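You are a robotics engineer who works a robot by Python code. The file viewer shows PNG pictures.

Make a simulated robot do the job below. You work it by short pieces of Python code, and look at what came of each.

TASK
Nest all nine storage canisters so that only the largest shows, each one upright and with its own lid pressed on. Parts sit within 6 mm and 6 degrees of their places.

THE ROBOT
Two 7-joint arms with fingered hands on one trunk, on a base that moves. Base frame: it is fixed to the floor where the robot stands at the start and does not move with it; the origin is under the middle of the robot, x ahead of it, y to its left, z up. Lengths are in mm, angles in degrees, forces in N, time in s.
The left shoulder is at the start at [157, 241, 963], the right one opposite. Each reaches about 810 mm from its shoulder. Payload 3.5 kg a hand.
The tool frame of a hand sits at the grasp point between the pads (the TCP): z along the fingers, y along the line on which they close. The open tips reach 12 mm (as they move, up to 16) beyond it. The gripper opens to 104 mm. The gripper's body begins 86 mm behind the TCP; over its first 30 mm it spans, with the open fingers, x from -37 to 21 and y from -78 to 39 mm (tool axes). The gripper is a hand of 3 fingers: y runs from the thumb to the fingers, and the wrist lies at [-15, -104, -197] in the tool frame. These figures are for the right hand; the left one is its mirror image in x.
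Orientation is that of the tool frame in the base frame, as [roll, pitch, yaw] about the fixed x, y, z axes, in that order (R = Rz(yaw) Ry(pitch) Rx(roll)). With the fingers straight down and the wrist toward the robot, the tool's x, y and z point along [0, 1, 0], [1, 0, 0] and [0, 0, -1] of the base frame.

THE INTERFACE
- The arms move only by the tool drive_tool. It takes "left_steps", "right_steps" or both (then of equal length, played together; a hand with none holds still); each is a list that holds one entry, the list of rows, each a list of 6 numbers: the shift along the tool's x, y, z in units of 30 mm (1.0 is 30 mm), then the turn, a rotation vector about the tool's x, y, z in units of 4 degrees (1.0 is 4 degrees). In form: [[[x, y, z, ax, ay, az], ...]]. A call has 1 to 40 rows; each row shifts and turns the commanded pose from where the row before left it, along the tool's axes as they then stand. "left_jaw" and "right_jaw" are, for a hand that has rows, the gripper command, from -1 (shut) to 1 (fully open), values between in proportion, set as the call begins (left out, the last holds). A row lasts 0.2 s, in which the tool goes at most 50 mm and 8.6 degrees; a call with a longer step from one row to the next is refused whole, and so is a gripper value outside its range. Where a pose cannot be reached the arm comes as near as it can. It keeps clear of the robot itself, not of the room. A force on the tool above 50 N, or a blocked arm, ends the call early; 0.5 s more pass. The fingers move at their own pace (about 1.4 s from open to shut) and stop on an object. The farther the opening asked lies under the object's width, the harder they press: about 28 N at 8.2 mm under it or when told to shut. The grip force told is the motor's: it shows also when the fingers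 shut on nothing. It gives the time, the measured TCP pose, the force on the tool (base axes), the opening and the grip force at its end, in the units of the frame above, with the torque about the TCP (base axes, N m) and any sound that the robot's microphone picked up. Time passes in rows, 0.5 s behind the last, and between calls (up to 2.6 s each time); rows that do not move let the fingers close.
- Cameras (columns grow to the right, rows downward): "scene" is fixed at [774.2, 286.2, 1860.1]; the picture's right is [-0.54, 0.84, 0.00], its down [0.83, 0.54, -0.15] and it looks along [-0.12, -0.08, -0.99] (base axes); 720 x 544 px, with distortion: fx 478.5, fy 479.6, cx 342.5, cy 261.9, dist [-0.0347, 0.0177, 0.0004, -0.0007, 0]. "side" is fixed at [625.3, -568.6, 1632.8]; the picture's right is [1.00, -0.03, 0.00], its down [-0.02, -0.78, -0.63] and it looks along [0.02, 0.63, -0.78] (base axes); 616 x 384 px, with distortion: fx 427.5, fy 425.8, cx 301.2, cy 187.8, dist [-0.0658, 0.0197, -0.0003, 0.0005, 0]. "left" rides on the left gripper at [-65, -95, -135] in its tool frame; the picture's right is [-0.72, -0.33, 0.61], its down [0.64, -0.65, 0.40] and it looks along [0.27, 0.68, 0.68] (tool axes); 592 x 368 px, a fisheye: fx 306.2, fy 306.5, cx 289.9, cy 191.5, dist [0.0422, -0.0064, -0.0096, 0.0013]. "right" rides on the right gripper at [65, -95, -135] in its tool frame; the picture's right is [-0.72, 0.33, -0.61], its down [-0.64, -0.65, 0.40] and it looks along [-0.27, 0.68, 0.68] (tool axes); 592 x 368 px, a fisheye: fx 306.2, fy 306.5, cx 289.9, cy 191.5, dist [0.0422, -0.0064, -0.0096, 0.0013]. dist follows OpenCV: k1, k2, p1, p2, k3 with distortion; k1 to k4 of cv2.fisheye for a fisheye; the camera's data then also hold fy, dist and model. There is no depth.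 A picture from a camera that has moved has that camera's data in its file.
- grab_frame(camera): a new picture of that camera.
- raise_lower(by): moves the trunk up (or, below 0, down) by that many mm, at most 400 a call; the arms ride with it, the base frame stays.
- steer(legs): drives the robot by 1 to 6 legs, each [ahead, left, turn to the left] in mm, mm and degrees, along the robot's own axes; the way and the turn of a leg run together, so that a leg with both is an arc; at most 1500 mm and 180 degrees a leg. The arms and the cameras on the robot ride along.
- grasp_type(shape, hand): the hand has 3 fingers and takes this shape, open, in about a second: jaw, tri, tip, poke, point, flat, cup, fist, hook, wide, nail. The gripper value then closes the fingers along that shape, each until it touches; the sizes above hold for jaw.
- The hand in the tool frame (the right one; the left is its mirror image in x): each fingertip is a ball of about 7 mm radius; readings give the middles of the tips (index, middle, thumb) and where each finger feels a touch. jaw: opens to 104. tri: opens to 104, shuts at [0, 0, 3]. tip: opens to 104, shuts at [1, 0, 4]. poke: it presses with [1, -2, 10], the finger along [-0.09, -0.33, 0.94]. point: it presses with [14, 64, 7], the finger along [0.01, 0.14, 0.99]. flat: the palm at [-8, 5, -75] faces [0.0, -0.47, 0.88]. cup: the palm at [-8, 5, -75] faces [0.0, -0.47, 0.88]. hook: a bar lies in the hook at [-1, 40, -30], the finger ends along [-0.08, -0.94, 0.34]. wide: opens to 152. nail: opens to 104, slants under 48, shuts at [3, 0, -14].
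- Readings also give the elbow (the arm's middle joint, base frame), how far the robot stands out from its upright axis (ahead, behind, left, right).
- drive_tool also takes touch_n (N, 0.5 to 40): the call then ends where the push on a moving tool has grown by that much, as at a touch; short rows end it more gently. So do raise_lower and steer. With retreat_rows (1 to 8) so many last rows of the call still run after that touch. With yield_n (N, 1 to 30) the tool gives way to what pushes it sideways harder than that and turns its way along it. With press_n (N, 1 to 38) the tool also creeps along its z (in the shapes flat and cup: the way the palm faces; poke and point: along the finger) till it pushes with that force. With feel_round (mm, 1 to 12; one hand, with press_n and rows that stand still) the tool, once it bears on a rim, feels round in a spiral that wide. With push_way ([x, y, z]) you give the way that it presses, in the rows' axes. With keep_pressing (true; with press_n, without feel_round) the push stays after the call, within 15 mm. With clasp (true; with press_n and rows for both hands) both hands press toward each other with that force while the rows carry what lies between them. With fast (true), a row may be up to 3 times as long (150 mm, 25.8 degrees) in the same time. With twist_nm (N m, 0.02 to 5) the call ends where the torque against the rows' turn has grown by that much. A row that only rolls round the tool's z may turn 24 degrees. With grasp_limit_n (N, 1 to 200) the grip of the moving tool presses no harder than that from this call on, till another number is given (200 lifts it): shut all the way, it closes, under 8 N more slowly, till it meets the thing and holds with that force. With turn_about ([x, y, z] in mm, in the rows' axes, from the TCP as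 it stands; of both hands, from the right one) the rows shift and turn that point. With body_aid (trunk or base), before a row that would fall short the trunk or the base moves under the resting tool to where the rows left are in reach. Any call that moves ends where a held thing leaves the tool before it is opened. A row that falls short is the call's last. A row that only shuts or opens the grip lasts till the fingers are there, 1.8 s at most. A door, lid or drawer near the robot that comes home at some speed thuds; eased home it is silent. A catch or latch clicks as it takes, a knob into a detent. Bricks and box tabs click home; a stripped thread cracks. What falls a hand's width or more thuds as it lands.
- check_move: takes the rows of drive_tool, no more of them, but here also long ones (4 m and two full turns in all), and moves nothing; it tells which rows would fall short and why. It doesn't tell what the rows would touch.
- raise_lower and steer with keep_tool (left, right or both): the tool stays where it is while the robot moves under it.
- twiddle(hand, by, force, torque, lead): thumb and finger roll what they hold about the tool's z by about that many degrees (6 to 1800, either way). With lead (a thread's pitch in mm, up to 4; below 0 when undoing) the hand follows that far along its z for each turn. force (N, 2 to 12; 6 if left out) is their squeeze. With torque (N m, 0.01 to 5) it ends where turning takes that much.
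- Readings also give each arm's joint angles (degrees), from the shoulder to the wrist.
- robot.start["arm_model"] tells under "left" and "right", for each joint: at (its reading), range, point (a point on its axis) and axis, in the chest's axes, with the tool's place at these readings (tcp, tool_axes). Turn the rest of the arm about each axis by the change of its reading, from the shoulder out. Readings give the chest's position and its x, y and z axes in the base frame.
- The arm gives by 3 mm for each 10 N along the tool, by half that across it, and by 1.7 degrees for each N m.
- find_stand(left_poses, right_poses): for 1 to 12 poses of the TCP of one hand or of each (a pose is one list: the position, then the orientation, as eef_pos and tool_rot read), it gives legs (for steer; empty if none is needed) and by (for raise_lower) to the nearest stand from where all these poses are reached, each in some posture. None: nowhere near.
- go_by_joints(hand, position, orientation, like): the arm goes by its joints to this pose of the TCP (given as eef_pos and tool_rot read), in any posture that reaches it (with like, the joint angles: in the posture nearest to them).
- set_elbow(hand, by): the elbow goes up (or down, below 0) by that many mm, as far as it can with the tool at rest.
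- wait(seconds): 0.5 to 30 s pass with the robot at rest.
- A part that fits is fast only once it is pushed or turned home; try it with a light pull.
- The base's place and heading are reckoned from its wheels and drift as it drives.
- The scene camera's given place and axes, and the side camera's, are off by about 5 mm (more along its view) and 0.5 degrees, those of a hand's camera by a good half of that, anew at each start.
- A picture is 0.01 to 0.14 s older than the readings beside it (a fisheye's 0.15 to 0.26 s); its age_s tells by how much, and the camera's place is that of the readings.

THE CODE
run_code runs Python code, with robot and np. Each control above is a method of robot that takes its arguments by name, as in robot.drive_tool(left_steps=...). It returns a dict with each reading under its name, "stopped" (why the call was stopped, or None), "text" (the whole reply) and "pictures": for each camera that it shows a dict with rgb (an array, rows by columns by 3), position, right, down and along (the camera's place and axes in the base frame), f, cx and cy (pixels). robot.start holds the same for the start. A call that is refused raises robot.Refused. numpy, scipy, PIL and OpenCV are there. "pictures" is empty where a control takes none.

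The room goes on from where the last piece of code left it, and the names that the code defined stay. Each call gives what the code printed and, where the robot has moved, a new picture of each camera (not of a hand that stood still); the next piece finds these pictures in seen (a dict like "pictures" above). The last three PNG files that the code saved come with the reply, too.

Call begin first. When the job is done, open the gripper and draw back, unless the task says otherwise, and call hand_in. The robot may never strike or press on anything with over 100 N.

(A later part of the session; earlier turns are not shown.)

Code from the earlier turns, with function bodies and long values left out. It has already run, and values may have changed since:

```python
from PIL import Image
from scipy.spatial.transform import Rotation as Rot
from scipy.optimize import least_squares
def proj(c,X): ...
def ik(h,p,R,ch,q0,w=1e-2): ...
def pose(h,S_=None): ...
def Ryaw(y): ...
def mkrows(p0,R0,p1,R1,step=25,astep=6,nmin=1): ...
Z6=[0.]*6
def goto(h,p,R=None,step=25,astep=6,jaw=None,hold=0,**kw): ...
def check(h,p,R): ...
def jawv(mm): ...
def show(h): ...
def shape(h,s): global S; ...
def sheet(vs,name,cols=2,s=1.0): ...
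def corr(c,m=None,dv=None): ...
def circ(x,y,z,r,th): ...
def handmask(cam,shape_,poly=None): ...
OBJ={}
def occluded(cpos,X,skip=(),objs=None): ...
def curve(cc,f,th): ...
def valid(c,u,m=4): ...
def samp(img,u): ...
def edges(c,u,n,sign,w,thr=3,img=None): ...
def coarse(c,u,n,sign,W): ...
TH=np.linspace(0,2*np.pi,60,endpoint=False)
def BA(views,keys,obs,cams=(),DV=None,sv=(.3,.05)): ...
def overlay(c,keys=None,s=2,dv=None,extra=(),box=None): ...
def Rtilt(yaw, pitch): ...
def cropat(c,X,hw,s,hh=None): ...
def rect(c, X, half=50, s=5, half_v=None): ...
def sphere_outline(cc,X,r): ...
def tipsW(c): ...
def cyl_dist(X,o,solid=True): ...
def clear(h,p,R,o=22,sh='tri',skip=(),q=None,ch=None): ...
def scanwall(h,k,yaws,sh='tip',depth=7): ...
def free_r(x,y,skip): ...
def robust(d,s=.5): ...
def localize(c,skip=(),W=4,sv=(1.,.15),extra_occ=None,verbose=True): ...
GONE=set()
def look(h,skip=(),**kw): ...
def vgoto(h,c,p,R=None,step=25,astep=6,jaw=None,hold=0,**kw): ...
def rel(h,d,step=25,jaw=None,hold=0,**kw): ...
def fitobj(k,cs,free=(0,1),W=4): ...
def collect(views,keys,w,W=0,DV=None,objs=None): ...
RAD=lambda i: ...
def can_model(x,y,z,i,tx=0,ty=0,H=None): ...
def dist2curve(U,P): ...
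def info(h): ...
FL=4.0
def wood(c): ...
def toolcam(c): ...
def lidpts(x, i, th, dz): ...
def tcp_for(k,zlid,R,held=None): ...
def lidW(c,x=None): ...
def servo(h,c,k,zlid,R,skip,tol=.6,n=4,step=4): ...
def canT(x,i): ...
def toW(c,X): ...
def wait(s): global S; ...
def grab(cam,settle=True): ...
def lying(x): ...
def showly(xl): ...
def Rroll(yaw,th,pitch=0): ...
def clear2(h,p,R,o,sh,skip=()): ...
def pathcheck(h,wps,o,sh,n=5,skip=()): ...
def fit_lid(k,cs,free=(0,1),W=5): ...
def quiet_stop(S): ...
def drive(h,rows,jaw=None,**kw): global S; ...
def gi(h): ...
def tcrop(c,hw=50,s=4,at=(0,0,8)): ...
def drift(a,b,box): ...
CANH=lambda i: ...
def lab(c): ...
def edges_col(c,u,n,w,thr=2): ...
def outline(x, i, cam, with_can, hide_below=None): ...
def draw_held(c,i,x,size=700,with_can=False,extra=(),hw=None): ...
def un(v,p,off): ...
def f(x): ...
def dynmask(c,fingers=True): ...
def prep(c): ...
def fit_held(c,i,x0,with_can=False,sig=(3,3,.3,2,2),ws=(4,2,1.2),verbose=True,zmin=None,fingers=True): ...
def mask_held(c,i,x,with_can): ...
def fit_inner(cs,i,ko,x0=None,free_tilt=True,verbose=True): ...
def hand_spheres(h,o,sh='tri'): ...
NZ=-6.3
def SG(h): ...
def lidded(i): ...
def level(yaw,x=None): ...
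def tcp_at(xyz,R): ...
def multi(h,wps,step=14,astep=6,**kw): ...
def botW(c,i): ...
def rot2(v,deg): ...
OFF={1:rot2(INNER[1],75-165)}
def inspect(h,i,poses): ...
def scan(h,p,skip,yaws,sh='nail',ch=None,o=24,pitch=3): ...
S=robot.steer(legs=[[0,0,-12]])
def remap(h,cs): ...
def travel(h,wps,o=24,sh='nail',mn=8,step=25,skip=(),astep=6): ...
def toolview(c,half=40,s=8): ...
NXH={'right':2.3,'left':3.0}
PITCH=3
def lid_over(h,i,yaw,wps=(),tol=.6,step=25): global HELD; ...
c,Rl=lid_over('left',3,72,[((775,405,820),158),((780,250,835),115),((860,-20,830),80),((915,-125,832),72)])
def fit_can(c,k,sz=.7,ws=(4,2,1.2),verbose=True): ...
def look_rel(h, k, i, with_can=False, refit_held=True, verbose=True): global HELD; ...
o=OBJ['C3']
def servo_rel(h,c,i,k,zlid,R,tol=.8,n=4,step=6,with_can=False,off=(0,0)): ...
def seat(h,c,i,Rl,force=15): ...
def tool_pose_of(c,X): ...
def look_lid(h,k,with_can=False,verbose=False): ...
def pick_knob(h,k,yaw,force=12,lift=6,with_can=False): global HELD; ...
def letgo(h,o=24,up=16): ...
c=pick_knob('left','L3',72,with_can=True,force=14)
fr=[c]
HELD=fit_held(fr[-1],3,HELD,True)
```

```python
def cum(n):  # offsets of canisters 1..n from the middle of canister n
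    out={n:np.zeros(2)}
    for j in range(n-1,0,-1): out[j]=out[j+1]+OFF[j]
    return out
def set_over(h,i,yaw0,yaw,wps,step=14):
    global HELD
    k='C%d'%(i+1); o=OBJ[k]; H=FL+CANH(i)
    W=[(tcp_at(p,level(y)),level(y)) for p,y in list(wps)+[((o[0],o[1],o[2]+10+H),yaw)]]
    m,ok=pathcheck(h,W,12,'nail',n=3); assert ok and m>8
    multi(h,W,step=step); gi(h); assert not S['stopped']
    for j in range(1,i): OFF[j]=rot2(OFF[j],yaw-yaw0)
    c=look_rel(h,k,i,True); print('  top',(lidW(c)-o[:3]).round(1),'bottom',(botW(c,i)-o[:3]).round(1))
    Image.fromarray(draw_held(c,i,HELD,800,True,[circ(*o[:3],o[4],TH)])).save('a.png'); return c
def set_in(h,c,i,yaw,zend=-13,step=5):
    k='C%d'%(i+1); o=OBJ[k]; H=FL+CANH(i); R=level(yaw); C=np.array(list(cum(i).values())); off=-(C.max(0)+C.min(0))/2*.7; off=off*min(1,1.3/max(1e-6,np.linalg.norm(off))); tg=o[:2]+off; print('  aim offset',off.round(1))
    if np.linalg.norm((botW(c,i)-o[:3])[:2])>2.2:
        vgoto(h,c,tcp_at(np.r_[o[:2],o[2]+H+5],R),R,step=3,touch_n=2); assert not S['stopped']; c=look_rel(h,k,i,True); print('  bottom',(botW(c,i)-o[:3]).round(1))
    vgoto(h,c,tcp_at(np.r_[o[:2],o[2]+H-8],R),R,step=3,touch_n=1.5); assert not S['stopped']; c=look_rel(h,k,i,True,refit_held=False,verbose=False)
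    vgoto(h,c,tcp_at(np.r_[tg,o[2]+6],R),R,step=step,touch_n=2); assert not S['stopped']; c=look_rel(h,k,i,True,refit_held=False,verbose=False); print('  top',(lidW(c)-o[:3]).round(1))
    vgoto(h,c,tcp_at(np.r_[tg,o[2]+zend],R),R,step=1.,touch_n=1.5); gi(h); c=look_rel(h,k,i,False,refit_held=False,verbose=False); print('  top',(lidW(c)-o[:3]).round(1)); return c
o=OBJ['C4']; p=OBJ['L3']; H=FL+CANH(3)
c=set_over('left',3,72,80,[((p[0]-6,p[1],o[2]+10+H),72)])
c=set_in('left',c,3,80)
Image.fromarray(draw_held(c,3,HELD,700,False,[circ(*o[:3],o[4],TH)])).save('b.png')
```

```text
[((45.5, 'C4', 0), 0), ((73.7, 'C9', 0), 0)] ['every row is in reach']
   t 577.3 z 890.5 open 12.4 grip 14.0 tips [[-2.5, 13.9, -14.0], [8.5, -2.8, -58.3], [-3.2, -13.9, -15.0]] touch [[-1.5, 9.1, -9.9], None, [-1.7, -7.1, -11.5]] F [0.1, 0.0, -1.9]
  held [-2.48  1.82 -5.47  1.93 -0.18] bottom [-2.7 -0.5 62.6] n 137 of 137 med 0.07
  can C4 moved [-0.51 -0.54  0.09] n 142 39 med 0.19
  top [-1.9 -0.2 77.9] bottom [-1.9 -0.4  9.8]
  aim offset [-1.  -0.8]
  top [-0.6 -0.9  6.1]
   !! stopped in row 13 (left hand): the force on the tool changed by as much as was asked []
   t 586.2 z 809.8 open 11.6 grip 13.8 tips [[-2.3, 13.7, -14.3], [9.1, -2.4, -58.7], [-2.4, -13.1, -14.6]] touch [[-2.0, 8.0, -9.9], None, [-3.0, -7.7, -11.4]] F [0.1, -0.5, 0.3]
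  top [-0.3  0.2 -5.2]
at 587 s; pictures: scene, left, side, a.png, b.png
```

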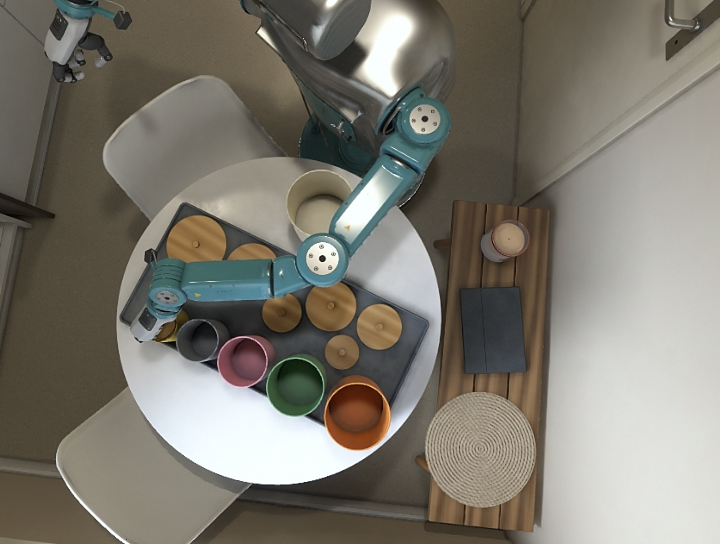

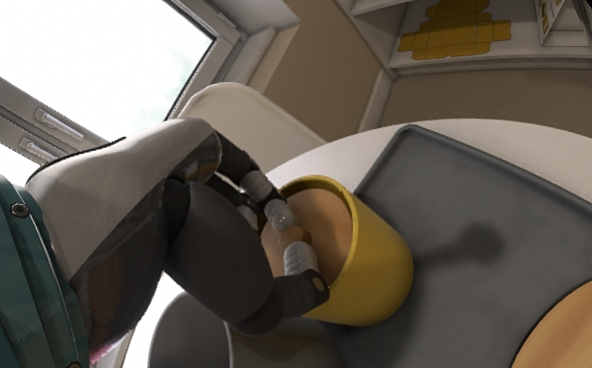

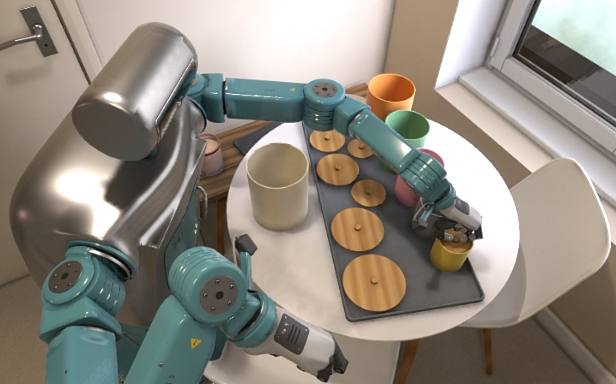

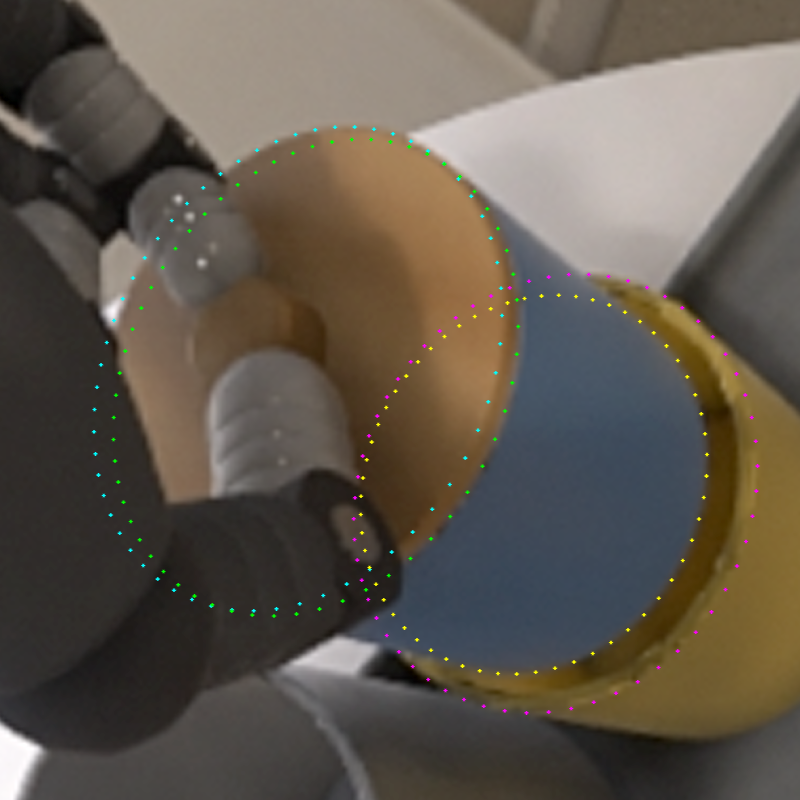

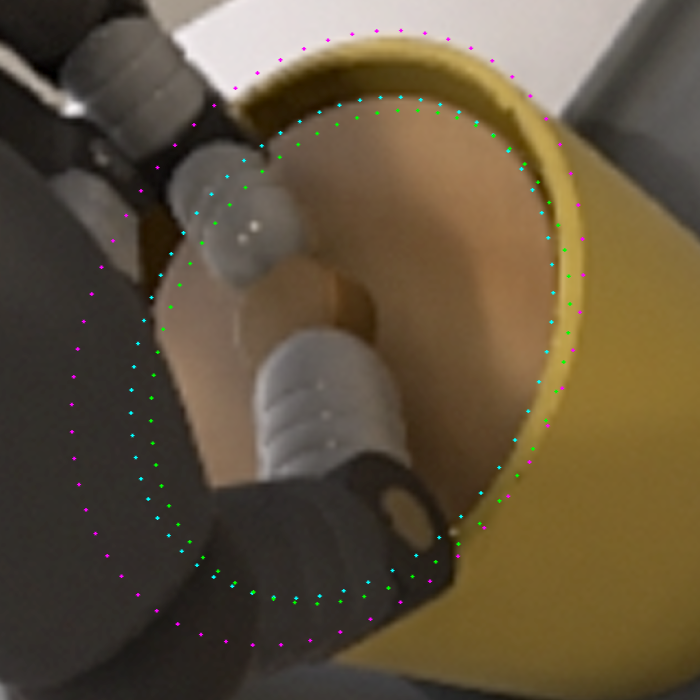

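```python
def release(h,up=2.2,o=19):
    if up: rel(h,(0,0,up),step=1.2)
    drive(h,[Z6]*3,jaw=jawv(o)); gi(h); rel(h,(0,0,5),step=2); rel(h,(0,0,35),step=10)
def inspect(h,i,poses):
    k='C%d'%(i+1); cs=[]
    for p,y in poses:
        m,ok=pathcheck(h,[(p,y)],24,'nail',n=3)
        if ok and m>8: goto(h,p,y); cs.append(look(h,(k,)))
    OBJ[k]=fitobj(k,cs); x=fit_inner(cs,i,k); OFF[i]=x[:2]-OBJ[k][:2]; print('  cumulative',{j:v.round(1).tolist() for j,v in cum(i+1).items()}); return cs
release('left')
cs=inspect('left',3,[((985,-15,900),85),((960,-10,905),50)])
```

```text
t 588.7 z 809.8 open 19.1 grip 0.0 tips [[-2.2, 17.1, -14.1], [8.4, -3.9, -49.1], [-2.2, -17.6, -15.5]] touch None F [0.23, 0.25, -0.34]
[((47.1, 'C5', 0), 0)] ['every row is in reach']
  loc ['C5'] med 0.2 dv [ 0.24  0.71 -0.35  0.06 -0.02  0.01] tcp [982.4 -16.2 900.5] [-179.6   -0.1   85. ] read [983.8 -16.7 901.2]
[((73.4, 'C5', 0), 0)] ['every row is in reach']
  loc ['C5', 'L8', 'L9'] med 0.12 dv [-0.03  0.92 -0.49  0.08 -0.03  0.01] tcp [959.3  -9.2 903.9] [179.8  -0.2  50.3] read [960.5  -9.1 903.6]
  fit C4 [983.01 -60.81 818.99  36.76  39.49] was [983.02 -60.47 818.99] n 184 med 0.4
  inner 3 offset [  0.01  -3.17 -12.13] tilt [0.9 0.4] n 144 med 0.14
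  cumulative {4: [0.0, 0.0], 3: [0.0, -3.2], 2: [1.5, -0.4], 1: [3.6, -2.9]}
at 594 s; pictures: scene, left, side, inner.png
```

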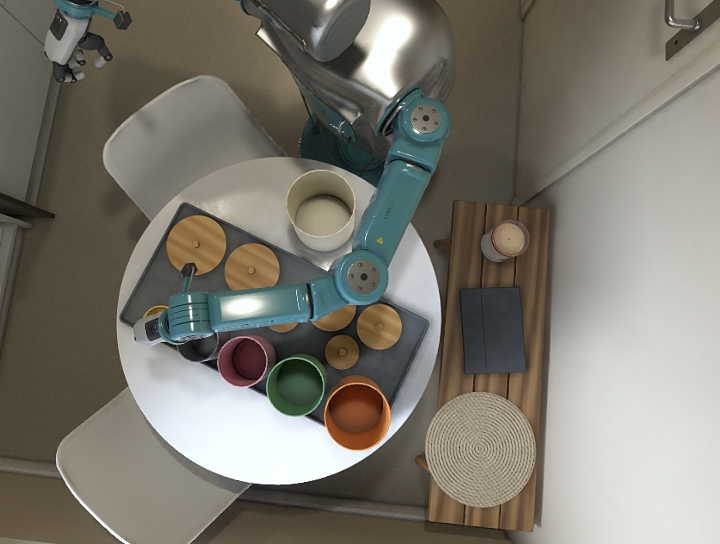

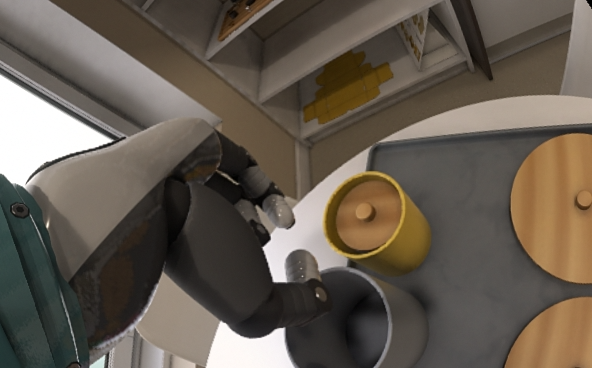

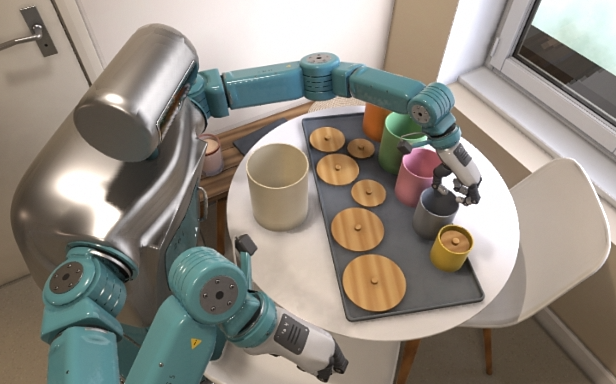

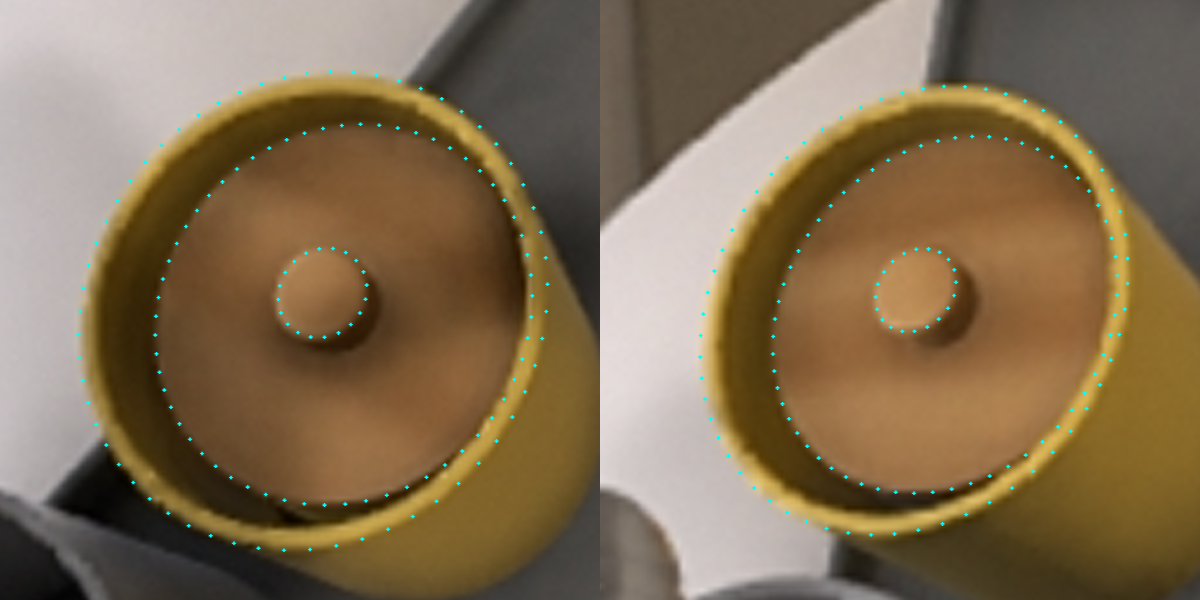

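```python
def recentre(h,i,yaw,goal=(0,0),force=6):
    k='C%d'%(i+1); o=OBJ[k]; R=Rtilt(yaw,2); X=np.r_[o[:2]+OFF[i],o[2]-11.6]
    shape(h,'tip'); drive(h,[Z6],jaw=jawv(21))
    pg=X-R@[SG(h)*1.,-.5,12.3]
    travel(h,[(pg+[0,0,45],R)],21,'tip',skip=(k,))
    def lk():
        c=look(h,(k,),verbose=False); d=o[:3]-fit_can(c,k,verbose=False); c['vis']=(c['vis'][0]+d,c['vis'][1]); c['cc']=dict(c['cc'],position=c['cc']['position']+d); return c
    c=lk(); vgoto(h,c,pg+[0,0,14],R,step=8,touch_n=2); assert not S['stopped']; c=lk()
    vgoto(h,c,pg+[0,0,3],R,step=3,touch_n=1.5); c=lk(); print('  err',(c['vis'][0]-pg).round(1))
    vgoto(h,c,pg+[0,0,-3],R,step=.8,touch_n=1.5); c=lk(); print('  err',(c['vis'][0]-pg).round(1))
    drive(h,[Z6]*6,jaw=-1,grasp_limit_n=force); gi(h); c=lk(); p1=c['vis'][0]
    d=np.array(goal)-OFF[i]
    rel(h,(0,0,2.2),step=1); rel(h,np.r_[d,0],step=1); gi(h); c=lk(); print('  moved',(c['vis'][0]-p1).round(1))
    vgoto(h,c,p1+np.r_[d,-1.5],step=.7,touch_n=1.5); gi(h); c=lk(); print('  moved',(c['vis'][0]-p1).round(1))
    drive(h,[Z6]*3,jaw=jawv(21)); rel(h,(0,0,6),step=2); rel(h,(0,0,40),step=10)
recentre('left',3,75,goal=(-1,.3))
cs=inspect('left',3,[((975,-15,900),85),((960,-10,905),50)])
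```

```text
[((38.1, 'C5', 0), 0)] ['every row is in reach']
   !! stopped in row 4 (left hand): the force on the tool changed by as much as was asked []
  err [1.7 0.3 2.5]
   !! stopped in row 4 (left hand): the force on the tool changed by as much as was asked []
  err [1.2 0.  2.4]
   t 607.4 z 822.4 open 12.6 grip 5.9 tips [[-1.2, 13.1, 4.4], [8.8, -2.9, -58.6], [-0.4, -13.2, 3.9]] touch [[-1.5, 7.3, 5.4], None, [-0.8, -7.0, 3.8]] F [-0.26, 0.13, 0.58]
   t 610.3 z 827.3 open 9.4 grip 6.6 tips [[-0.6, 8.2, 1.6], [8.1, -2.4, -58.9], [-1.0, -5.9, 0.1]] touch [[-1.4, 6.4, 7.7], None, [-0.8, -3.8, 6.8]] F [0.6, -1.2, 2.7]
  moved [1.4 3.5 5.4]
   !! stopped in row 2 (left hand): the force on the tool changed by as much as was asked []
   t 611.7 z 827.3 open 8.9 grip 6.2 tips [[-0.6, 7.3, 1.1], [8.1, -2.4, -58.9], [-1.0, -5.9, 0.1]] touch [None, None, [-1.4, -4.8, 6.5]] F [-0.5, 0.3, 0.9]
  moved [-0.2  2.4  4.2]
[((59.5, 'C5', 0), 0)] ['every row is in reach']
  loc ['C5', 'C6', 'L9'] med 0.14 dv [ 0.3   0.7  -0.35  0.08 -0.08  0.01] tcp [974.  -14.3 900.4] [179.7   0.2  84.6] read [974.6 -14.4 901.5]
[((73.5, 'C5', 0), 0)] ['every row is in reach']
  loc ['C5', 'L8', 'L9'] med 0.14 dv [-0.74  0.5  -0.86  0.05 -0.03  0.03] tcp [958.4  -8.6 904.8] [-179.7    0.3   50.3] read [960.6  -9.7 905.4]
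  fit C4 [973.33 -58.65 818.99  36.76  39.49] was [983.01 -60.81 818.99] n 184 med 0.31
  inner 3 offset [ -2.09   1.36 -12.42] tilt [-0.7  0.4] n 200 med 0.11
  cumulative {4: [0.0, 0.0], 3: [-2.1, 1.4], 2: [-0.6, 4.1], 1: [1.5, 1.6]}
at 619 s; pictures: scene, side, inner.png
```

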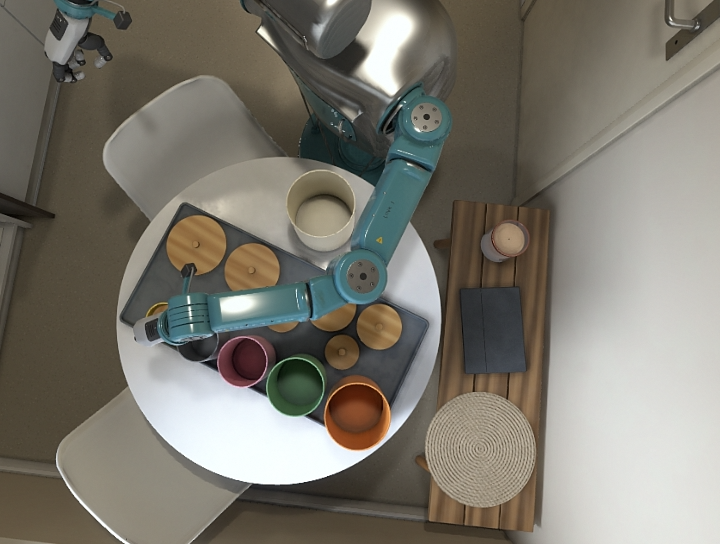

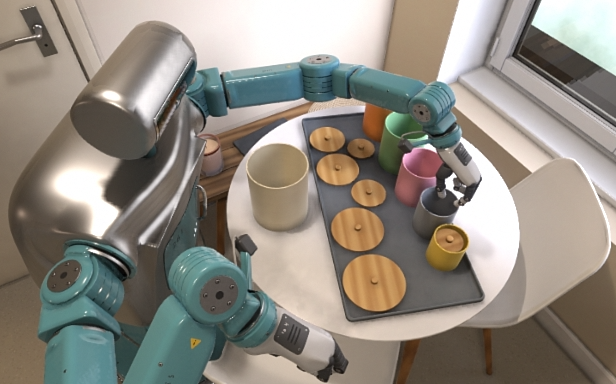

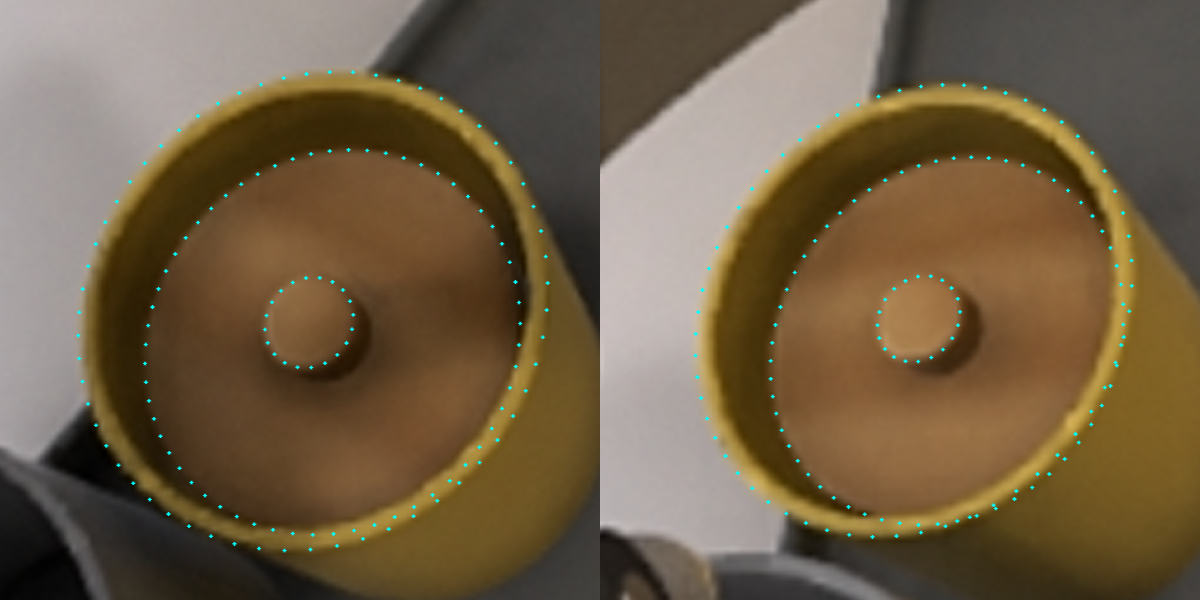

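```python
travel('left',[((870,100,960),75)],21,'tip'); shape('left','nail'); drive('left',[Z6],jaw=jawv(24))
o=OBJ['L4']; print(scan('left',o[:3]+[0,0,NZ],(),range(36,130,4)))
yaw=114; R=Rtilt(yaw,3)
travel('left',[((o[0]-15,o[1],950),R),((o[0]-12,o[1]+3,850),R)]); c=look('left')
print(pathcheck('left',[(o[:3]+[-4,0,45],R),(o[:3]+[-1,3,-6],R)],24,'nail',n=5))
vgoto('left',c,o[:3]+[-4,2,45],R,step=8,touch_n=2); c=look('left',('L4',)); fitobj('L4',[c]); show('left')
```

```text
[((71.4, 'C5', 0), 0)] ['every row is in reach']
36:4C8 40:10C8 44:9C7 48:6C7 52:4C7 56:2C7 60:-0C7 64:-2C7 68:-3C7 72:-4C7 76:-5C7 80:-5C7 84:-4C7 88:-3C7 92:-2C7 96:-0C7 100:2C7 104:4C7 108:6C7 112:9C7 116:10C8 120:8C8 124:5C8 128:3C8
[((79.0, 'C8', 0), 0), ((14.5, 'C8', 0), 0)] ['every row is in reach']
  loc ['C6', 'C7', 'C8', 'L4', 'L5', 'L6', 'L7'] med 0.19 dv [ 0.38  0.72 -0.92 -0.03 -0.08 -0.01] tcp [804.7 306.9 849.8] [176.8  -0.2 114.1] read [806.4 307.9 848.8]
[((13.4, 'C8', 0), 0), ((9.4, 'C8', 0), 0)] ['every row is in reach']
(9.4, True)
  loc ['C7', 'C8', 'L5', 'L6', 'L7'] med 0.2 dv [ 0.9   1.26 -2.    0.09 -0.17 -0.09] tcp [812.3 307.  787.9] [177.2   0.1 114. ] read [813.8 307.7 788.4]
  fit L4 [818.01 305.16 743.31  39.31] was [817.85 305.02 743.31] n 41 med 0.18
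left t 631.9 [813.8, 307.7, 788.4] [177.1, 0.0, 114.0] F [0.3, -0.3, -0.1] T [0.04, 0.01, -0.01] open 24.4 grip 0.2
at 632 s; pictures: scene, left, side
```

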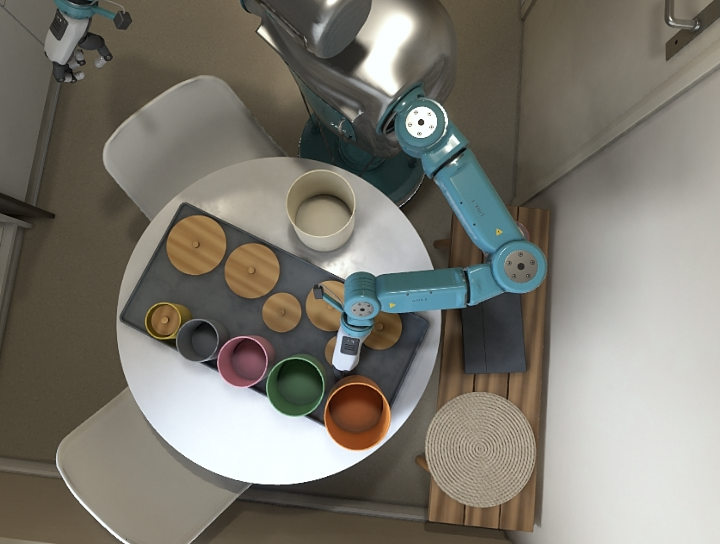

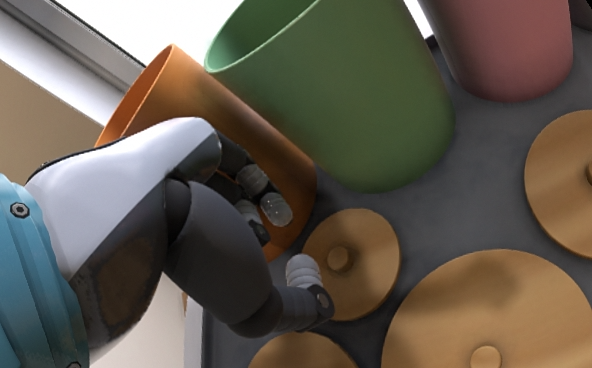

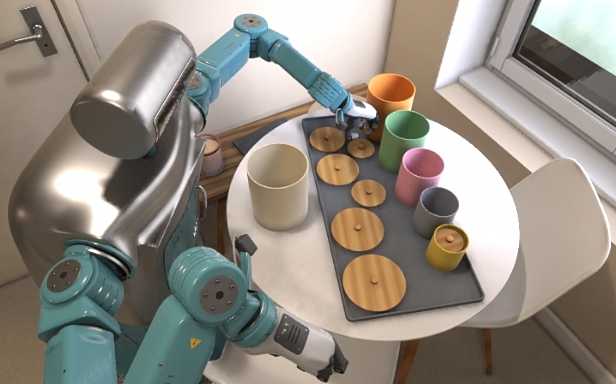

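```python
NXH['left']=2.8
c=pick_knob('left','L4',114)
Image.fromarray(draw_held(c,4,HELD,700)).save('a.png')
```

```text
shift [-0.22 -0.35  0.  ]
  pre [ 0.23  0.34 -4.32] shift [-0.18 -0.07 -0.  ]
   !! stopped in row 9 (left hand): the force on the tool changed by as much as was asked []
  touch: lid in tool [-3.09 -1.7  -4.94  3.18 -0.24] [None, None, [-0.3, -21.0, -7.4]]
   t 642.2 z 738.8 open 10.1 grip 11.8 tips [[-4.3, 11.8, -12.9], [8.5, -2.7, -57.3], [-3.0, -13.8, -15.1]] touch [[-4.1, 7.2, -11.2], None, [-3.6, -9.3, -11.8]] F [-1.19, 0.35, 3.38]
  shut: lid in tool [-4.    0.12 -5.49  3.17 -0.32]
   t 644.3 z 744.1 open 9.9 grip 11.9 tips [[-4.3, 11.8, -12.9], [9.7, -1.5, -58.6], [-3.0, -13.8, -15.1]] touch [[-4.0, 7.5, -10.7], None, [-4.5, -9.0, -10.4]] F [-0.27, -0.08, -0.47]
  held [-4.27 -0.25 -5.49  3.37 -1.05] bottom  n 57 of 57 med 0.06
at 644 s; pictures: scene, left, side, a.png
```

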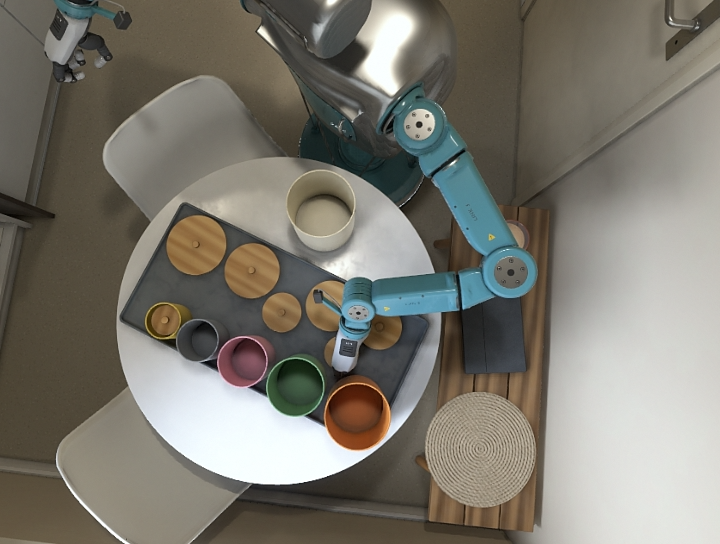

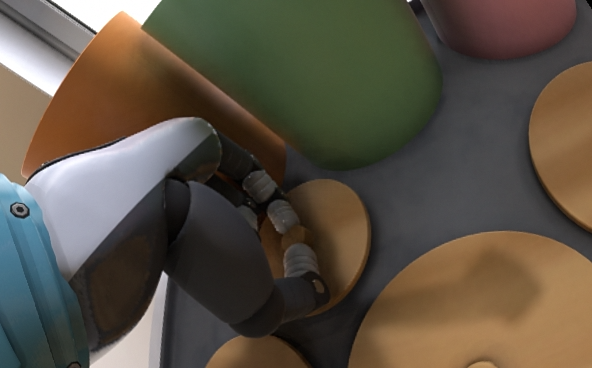

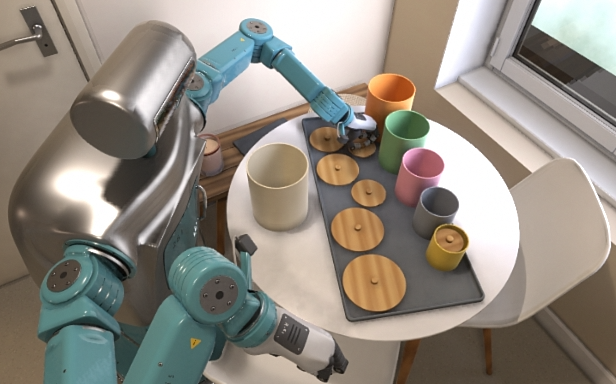

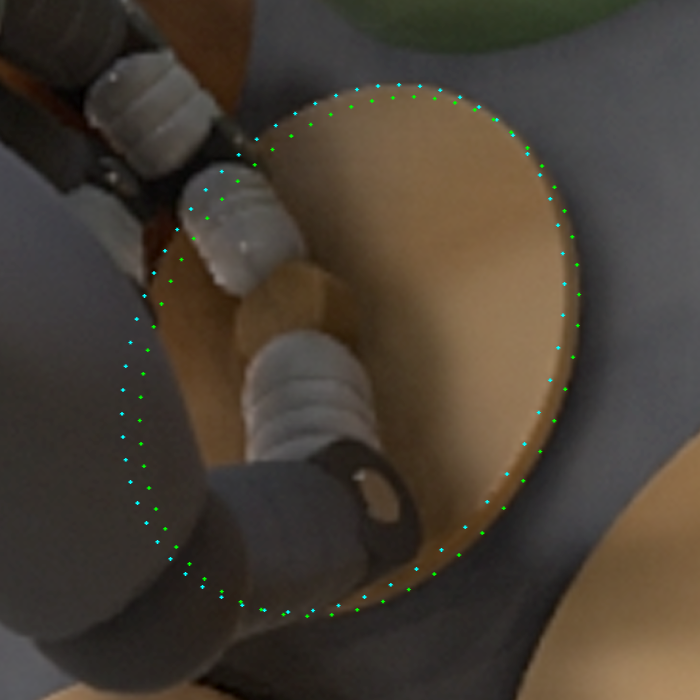

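```python
def lid_over(h,i,yaw,wps=(),step=25):
    global HELD
    k='C%d'%i; o=OBJ[k]; Rl=level(yaw)
    W=[(tcp_at(p,level(y)),level(y)) for p,y in wps]+[(tcp_for(k,o[2]+FL+22,Rl),Rl)]
    m,ok=pathcheck(h,W,12,'nail',n=4,skip=(k,)); assert ok and m>5
    multi(h,W,step=step,astep=7); assert not S['stopped']; gi(h)
    c=look_rel(h,k,i); a=draw_held(c,i,HELD,700,False,[circ(*o[:3],o[4],TH)]); Rl=level(yaw)
    assert S.get(h+'_touch') is not None
    c=servo_rel(h,c,i,k,o[2]+FL+6.5,Rl); gi(h)
    sheet([a,draw_held(c,i,HELD,700,False,[circ(*o[:3],o[4],TH)])],'b.png'); return c,Rl
c,Rl=lid_over('left',4,80,[((808,303,775),114),((785,290,835),114),((830,60,845),90),((900,-55,850),80)])
c,snap=seat('left',c,4,Rl)
```

```text
[((12.3, 'C8', 0), 0), ((24.9, 'C7', 0), 0), ((16.9, 'C7', 0), 0), ((30.2, 'C5', 0), 0), ((36.0, 'C5', 0), 0)] ['every row is in reach']
   t 649.6 z 841.4 open 9.8 grip 12.8 tips [[-3.7, 10.8, -12.8], [9.7, -1.5, -58.6], [-3.0, -13.8, -15.1]] touch [[-4.5, 6.9, -11.3], None, [-4.5, -9.6, -10.8]] F [0.9, -0.2, 0.6]
  held [-4.51 -0.48 -5.48  3.79 -1.69] bottom  n 56 of 57 med 0.07
  can C4 moved [0.97 0.27 0.08] n 134 32 med 0.12
  err [ 0.42 -0.15 -0.17] rot [176.2  -1.7  80.2]
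   t 651.7 z 824.3 open 9.8 grip 12.1 tips [[-3.7, 10.8, -12.8], [9.7, -1.5, -58.6], [-3.0, -13.8, -15.1]] touch [[-3.9, 6.3, -10.2], None, [-3.7, -8.8, -11.0]] F [-0.04, 0.3, -0.21]
   !! stopped in row 10 (left hand): the force on the tool changed by as much as was asked []
  can C4 moved [ 0.22 -0.68 -0.02] n 110 0 med 0.06
  touch: lid-rim [0.02 0.61 3.73]
   t 655.2 z 817.9 open 9.8 grip 12.1 tips [[-4.6, 11.1, -12.9], [9.7, -1.5, -58.6], [-3.0, -13.8, -15.1]] touch [[-3.3, 7.6, -10.8], None, [-3.1, -8.7, -10.8]] F [-0.25, -0.07, 0.81]
   !!  ['heard: snap']
   t 657.3 z 817.2 open 10.6 grip 12.2 tips [[-3.1, 11.9, -14.1], [9.7, -1.5, -58.6], [-2.7, -14.0, -16.0]] touch [[-3.8, 6.5, -9.6], None, [-3.9, -10.6, -10.0]] F [-3.31, 1.82, 12.83]
  can C4 moved [ 0.48 -1.74  0.01] n 108 0 med 0.05
  pressed: lid-rim [0.03 0.5  3.13] snap True
at 658 s; pictures: scene, left, side, b.png, a.png
```

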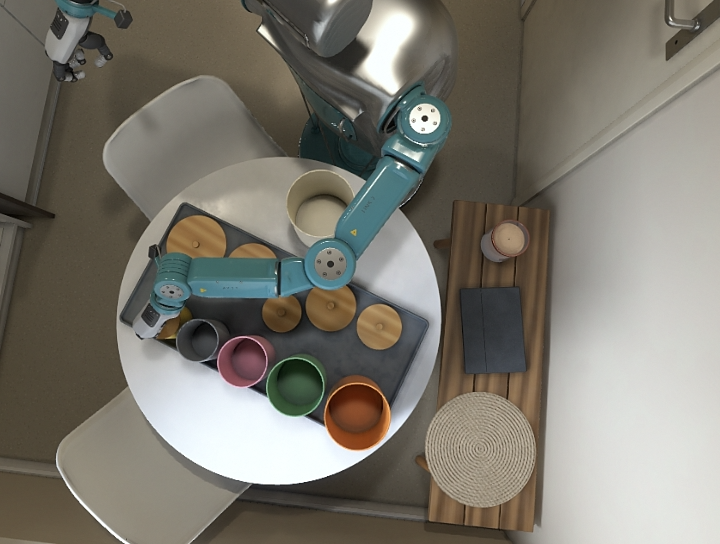

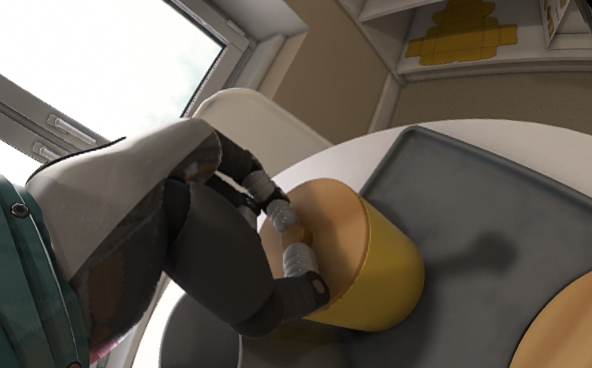

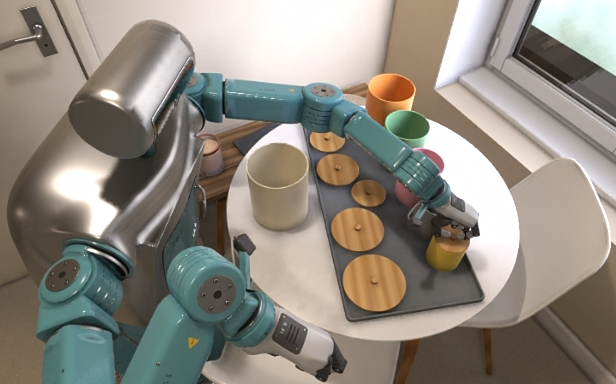

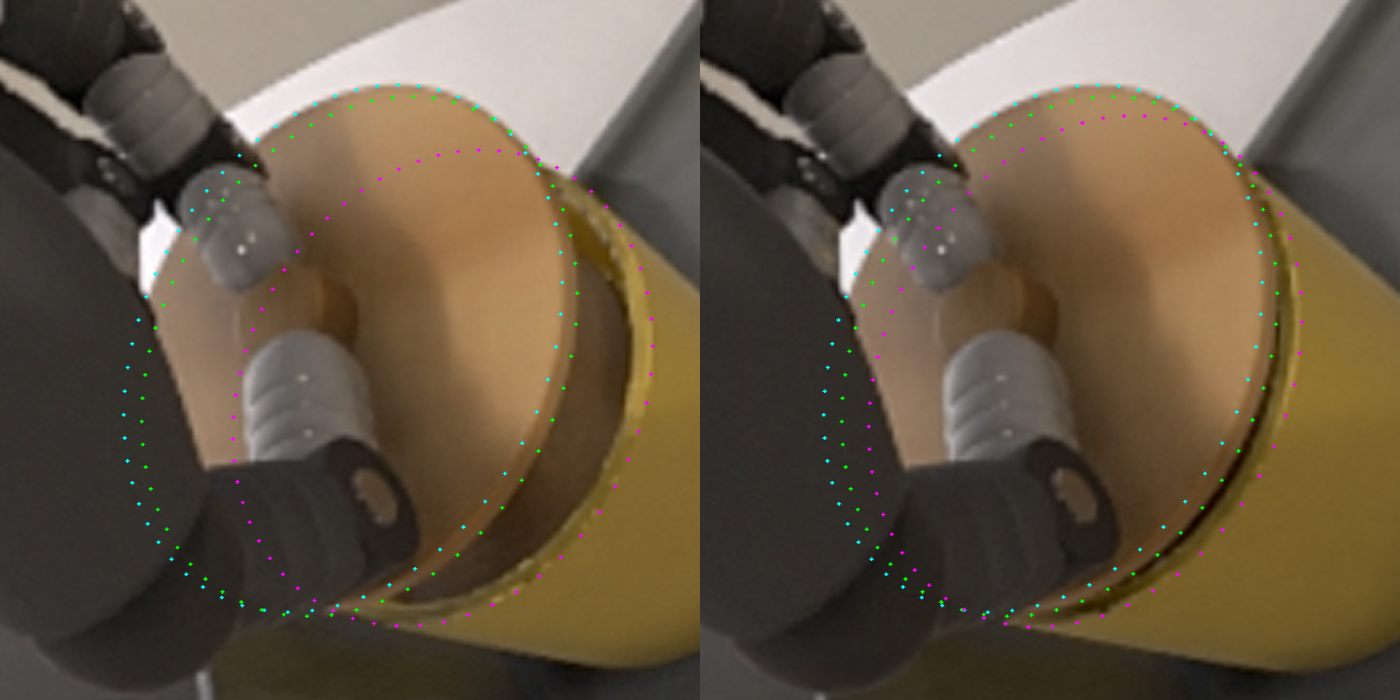

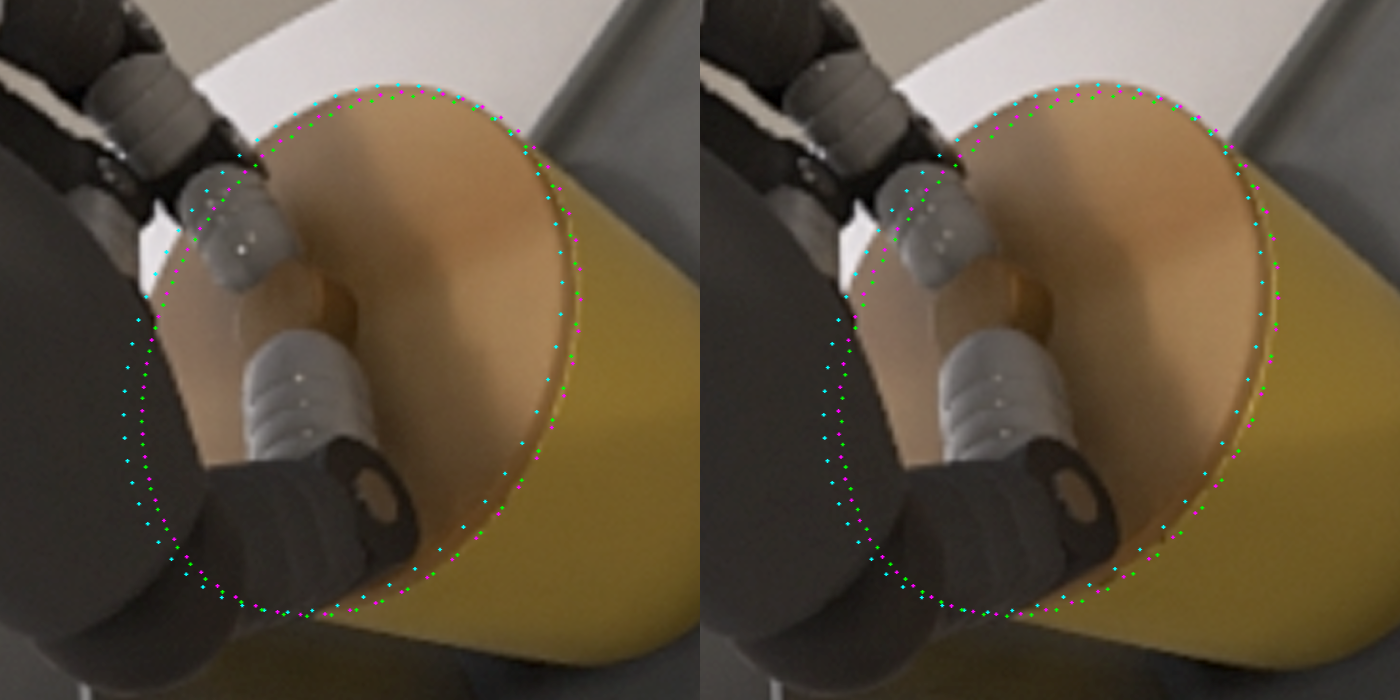

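```python
NXH['left']=2.3
letgo('left'); lidded(4)
c=pick_knob('left','L4',80,with_can=True,force=16)
def holdtest(h,i,c,secs=(3,)):
    global HELD
    fr=[c]
    for s_ in secs: wait(s_); gi(h); fr.append(grab(h,False)); HELD=fit_held(fr[-1],i,HELD,True)
    sheet([draw_held(v,i,HELD,600,True) for v in (fr[0],fr[-1])],'a.png',2); return fr
fr=holdtest('left',4,c)
```

```text
unloaded to [-0.9, -0.4, 6.5]
  shift [-0.89  0.46 -0.03]
  pre [-0.12  0.16 -4.09] shift [-1.1   0.4  -0.06]
   !! stopped in row 6 (left hand): the force on the tool changed by as much as was asked []
  touch: lid in tool [-2.51 -0.41 -5.14  2.79  0.05] [None, None, [-0.7, -21.5, -6.6]]
   t 670.4 z 817.6 open 13.9 grip 16.0 tips [[-2.9, 13.9, -13.8], [9.1, -3.4, -50.7], [-2.6, -12.3, -15.3]] touch [[-2.1, 9.3, -9.5], None, [-2.6, -7.5, -11.0]] F [-0.31, -0.26, 2.22]
  shut: lid in tool [-2.34  1.55 -6.66  2.83  0.13]
   t 672.5 z 821.3 open 12.2 grip 16.5 tips [[-2.9, 13.9, -13.8], [9.2, -2.4, -59.4], [-2.6, -12.3, -15.3]] touch [[-1.9, 8.3, -9.8], None, [-1.8, -7.2, -12.1]] F [-0.18, 0.07, -1.71]
  held [-2.13  1.42 -6.43  2.67 -0.81] bottom [-3.3 -2.6 79.3] n 159 of 159 med 0.14
   t 675.5 z 821.1 open 12.2 grip 16.3 tips [[-2.9, 13.9, -13.8], [9.2, -2.4, -59.4], [-2.6, -12.3, -15.3]] touch [[-2.0, 9.3, -10.6], None, [-1.1, -7.1, -11.1]] F [0.09, -0.11, -2.07]
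  held [-2.08  1.51 -6.23  2.7  -0.79] bottom [-3.3 -2.5 79.5] n 159 of 159 med 0.14
at 676 s; pictures: scene, left, side, a.png
```

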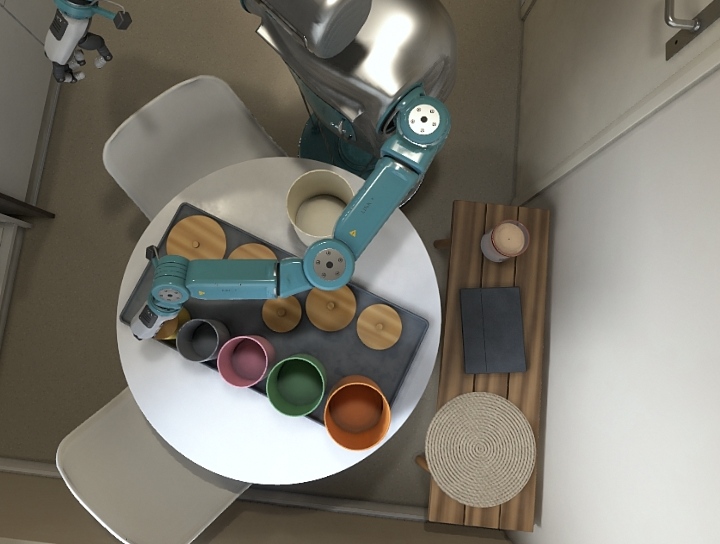

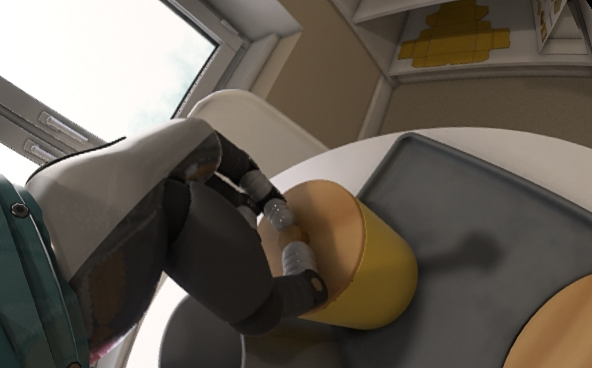

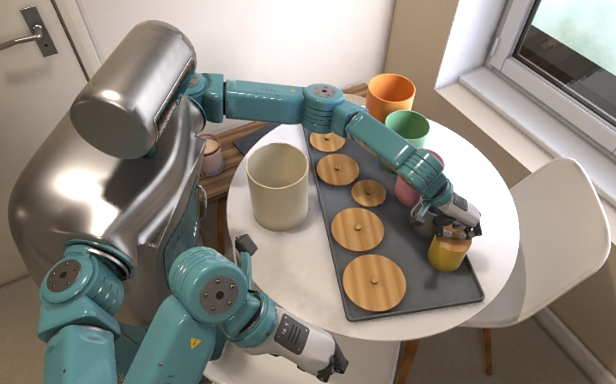

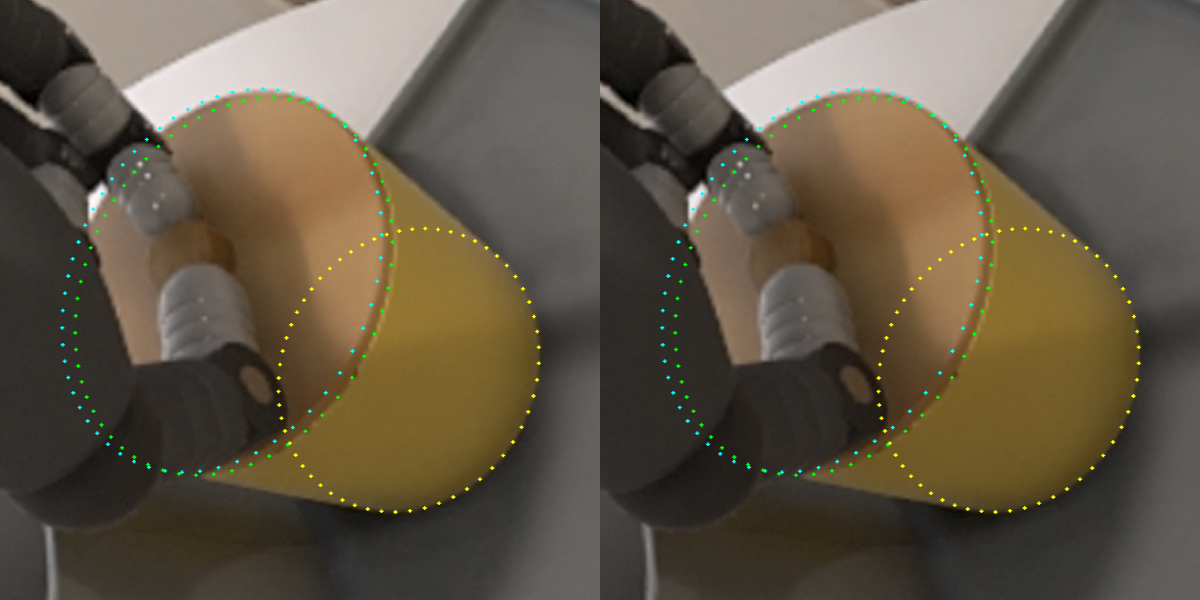

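```python
import inspect as _insp
o=OBJ['C5']; p=OBJ['L4']; H=FL+CANH(4)
print(o,p,H)
c=set_over('left',4,80,85,[((p[0]-4,p[1]-3,o[2]+10+H),80)])
```

```text
[963.90697323  33.98081451 836.64402505  43.90224669  46.32013621] [973.32579109 -58.64585599 822.99072726  39.3       ] 85.85
[((48.5, 'C5', 0), 0), ((77.2, 'C9', 0), 0)] ['every row is in reach']
   t 678.9 z 926.9 open 12.2 grip 16.3 tips [[-2.8, 12.6, -14.0], [9.2, -2.4, -59.4], [-3.2, -12.5, -15.2]] touch [[-2.1, 8.8, -9.5], None, [-2.2, -7.5, -11.4]] F [1.1, 0.0, -3.0]
  held [-1.97  1.39 -5.92  2.57 -2.11] bottom [-5.1 -2.4 79.8] n 160 of 160 med 0.14
  can C5 moved [-0.15 -1.49  0.01] n 155 28 med 0.19
  top [-1.4  1.8 95.7] bottom [-1.5 -0.1  9.9]
at 679 s; pictures: scene, left, side, a.png
```

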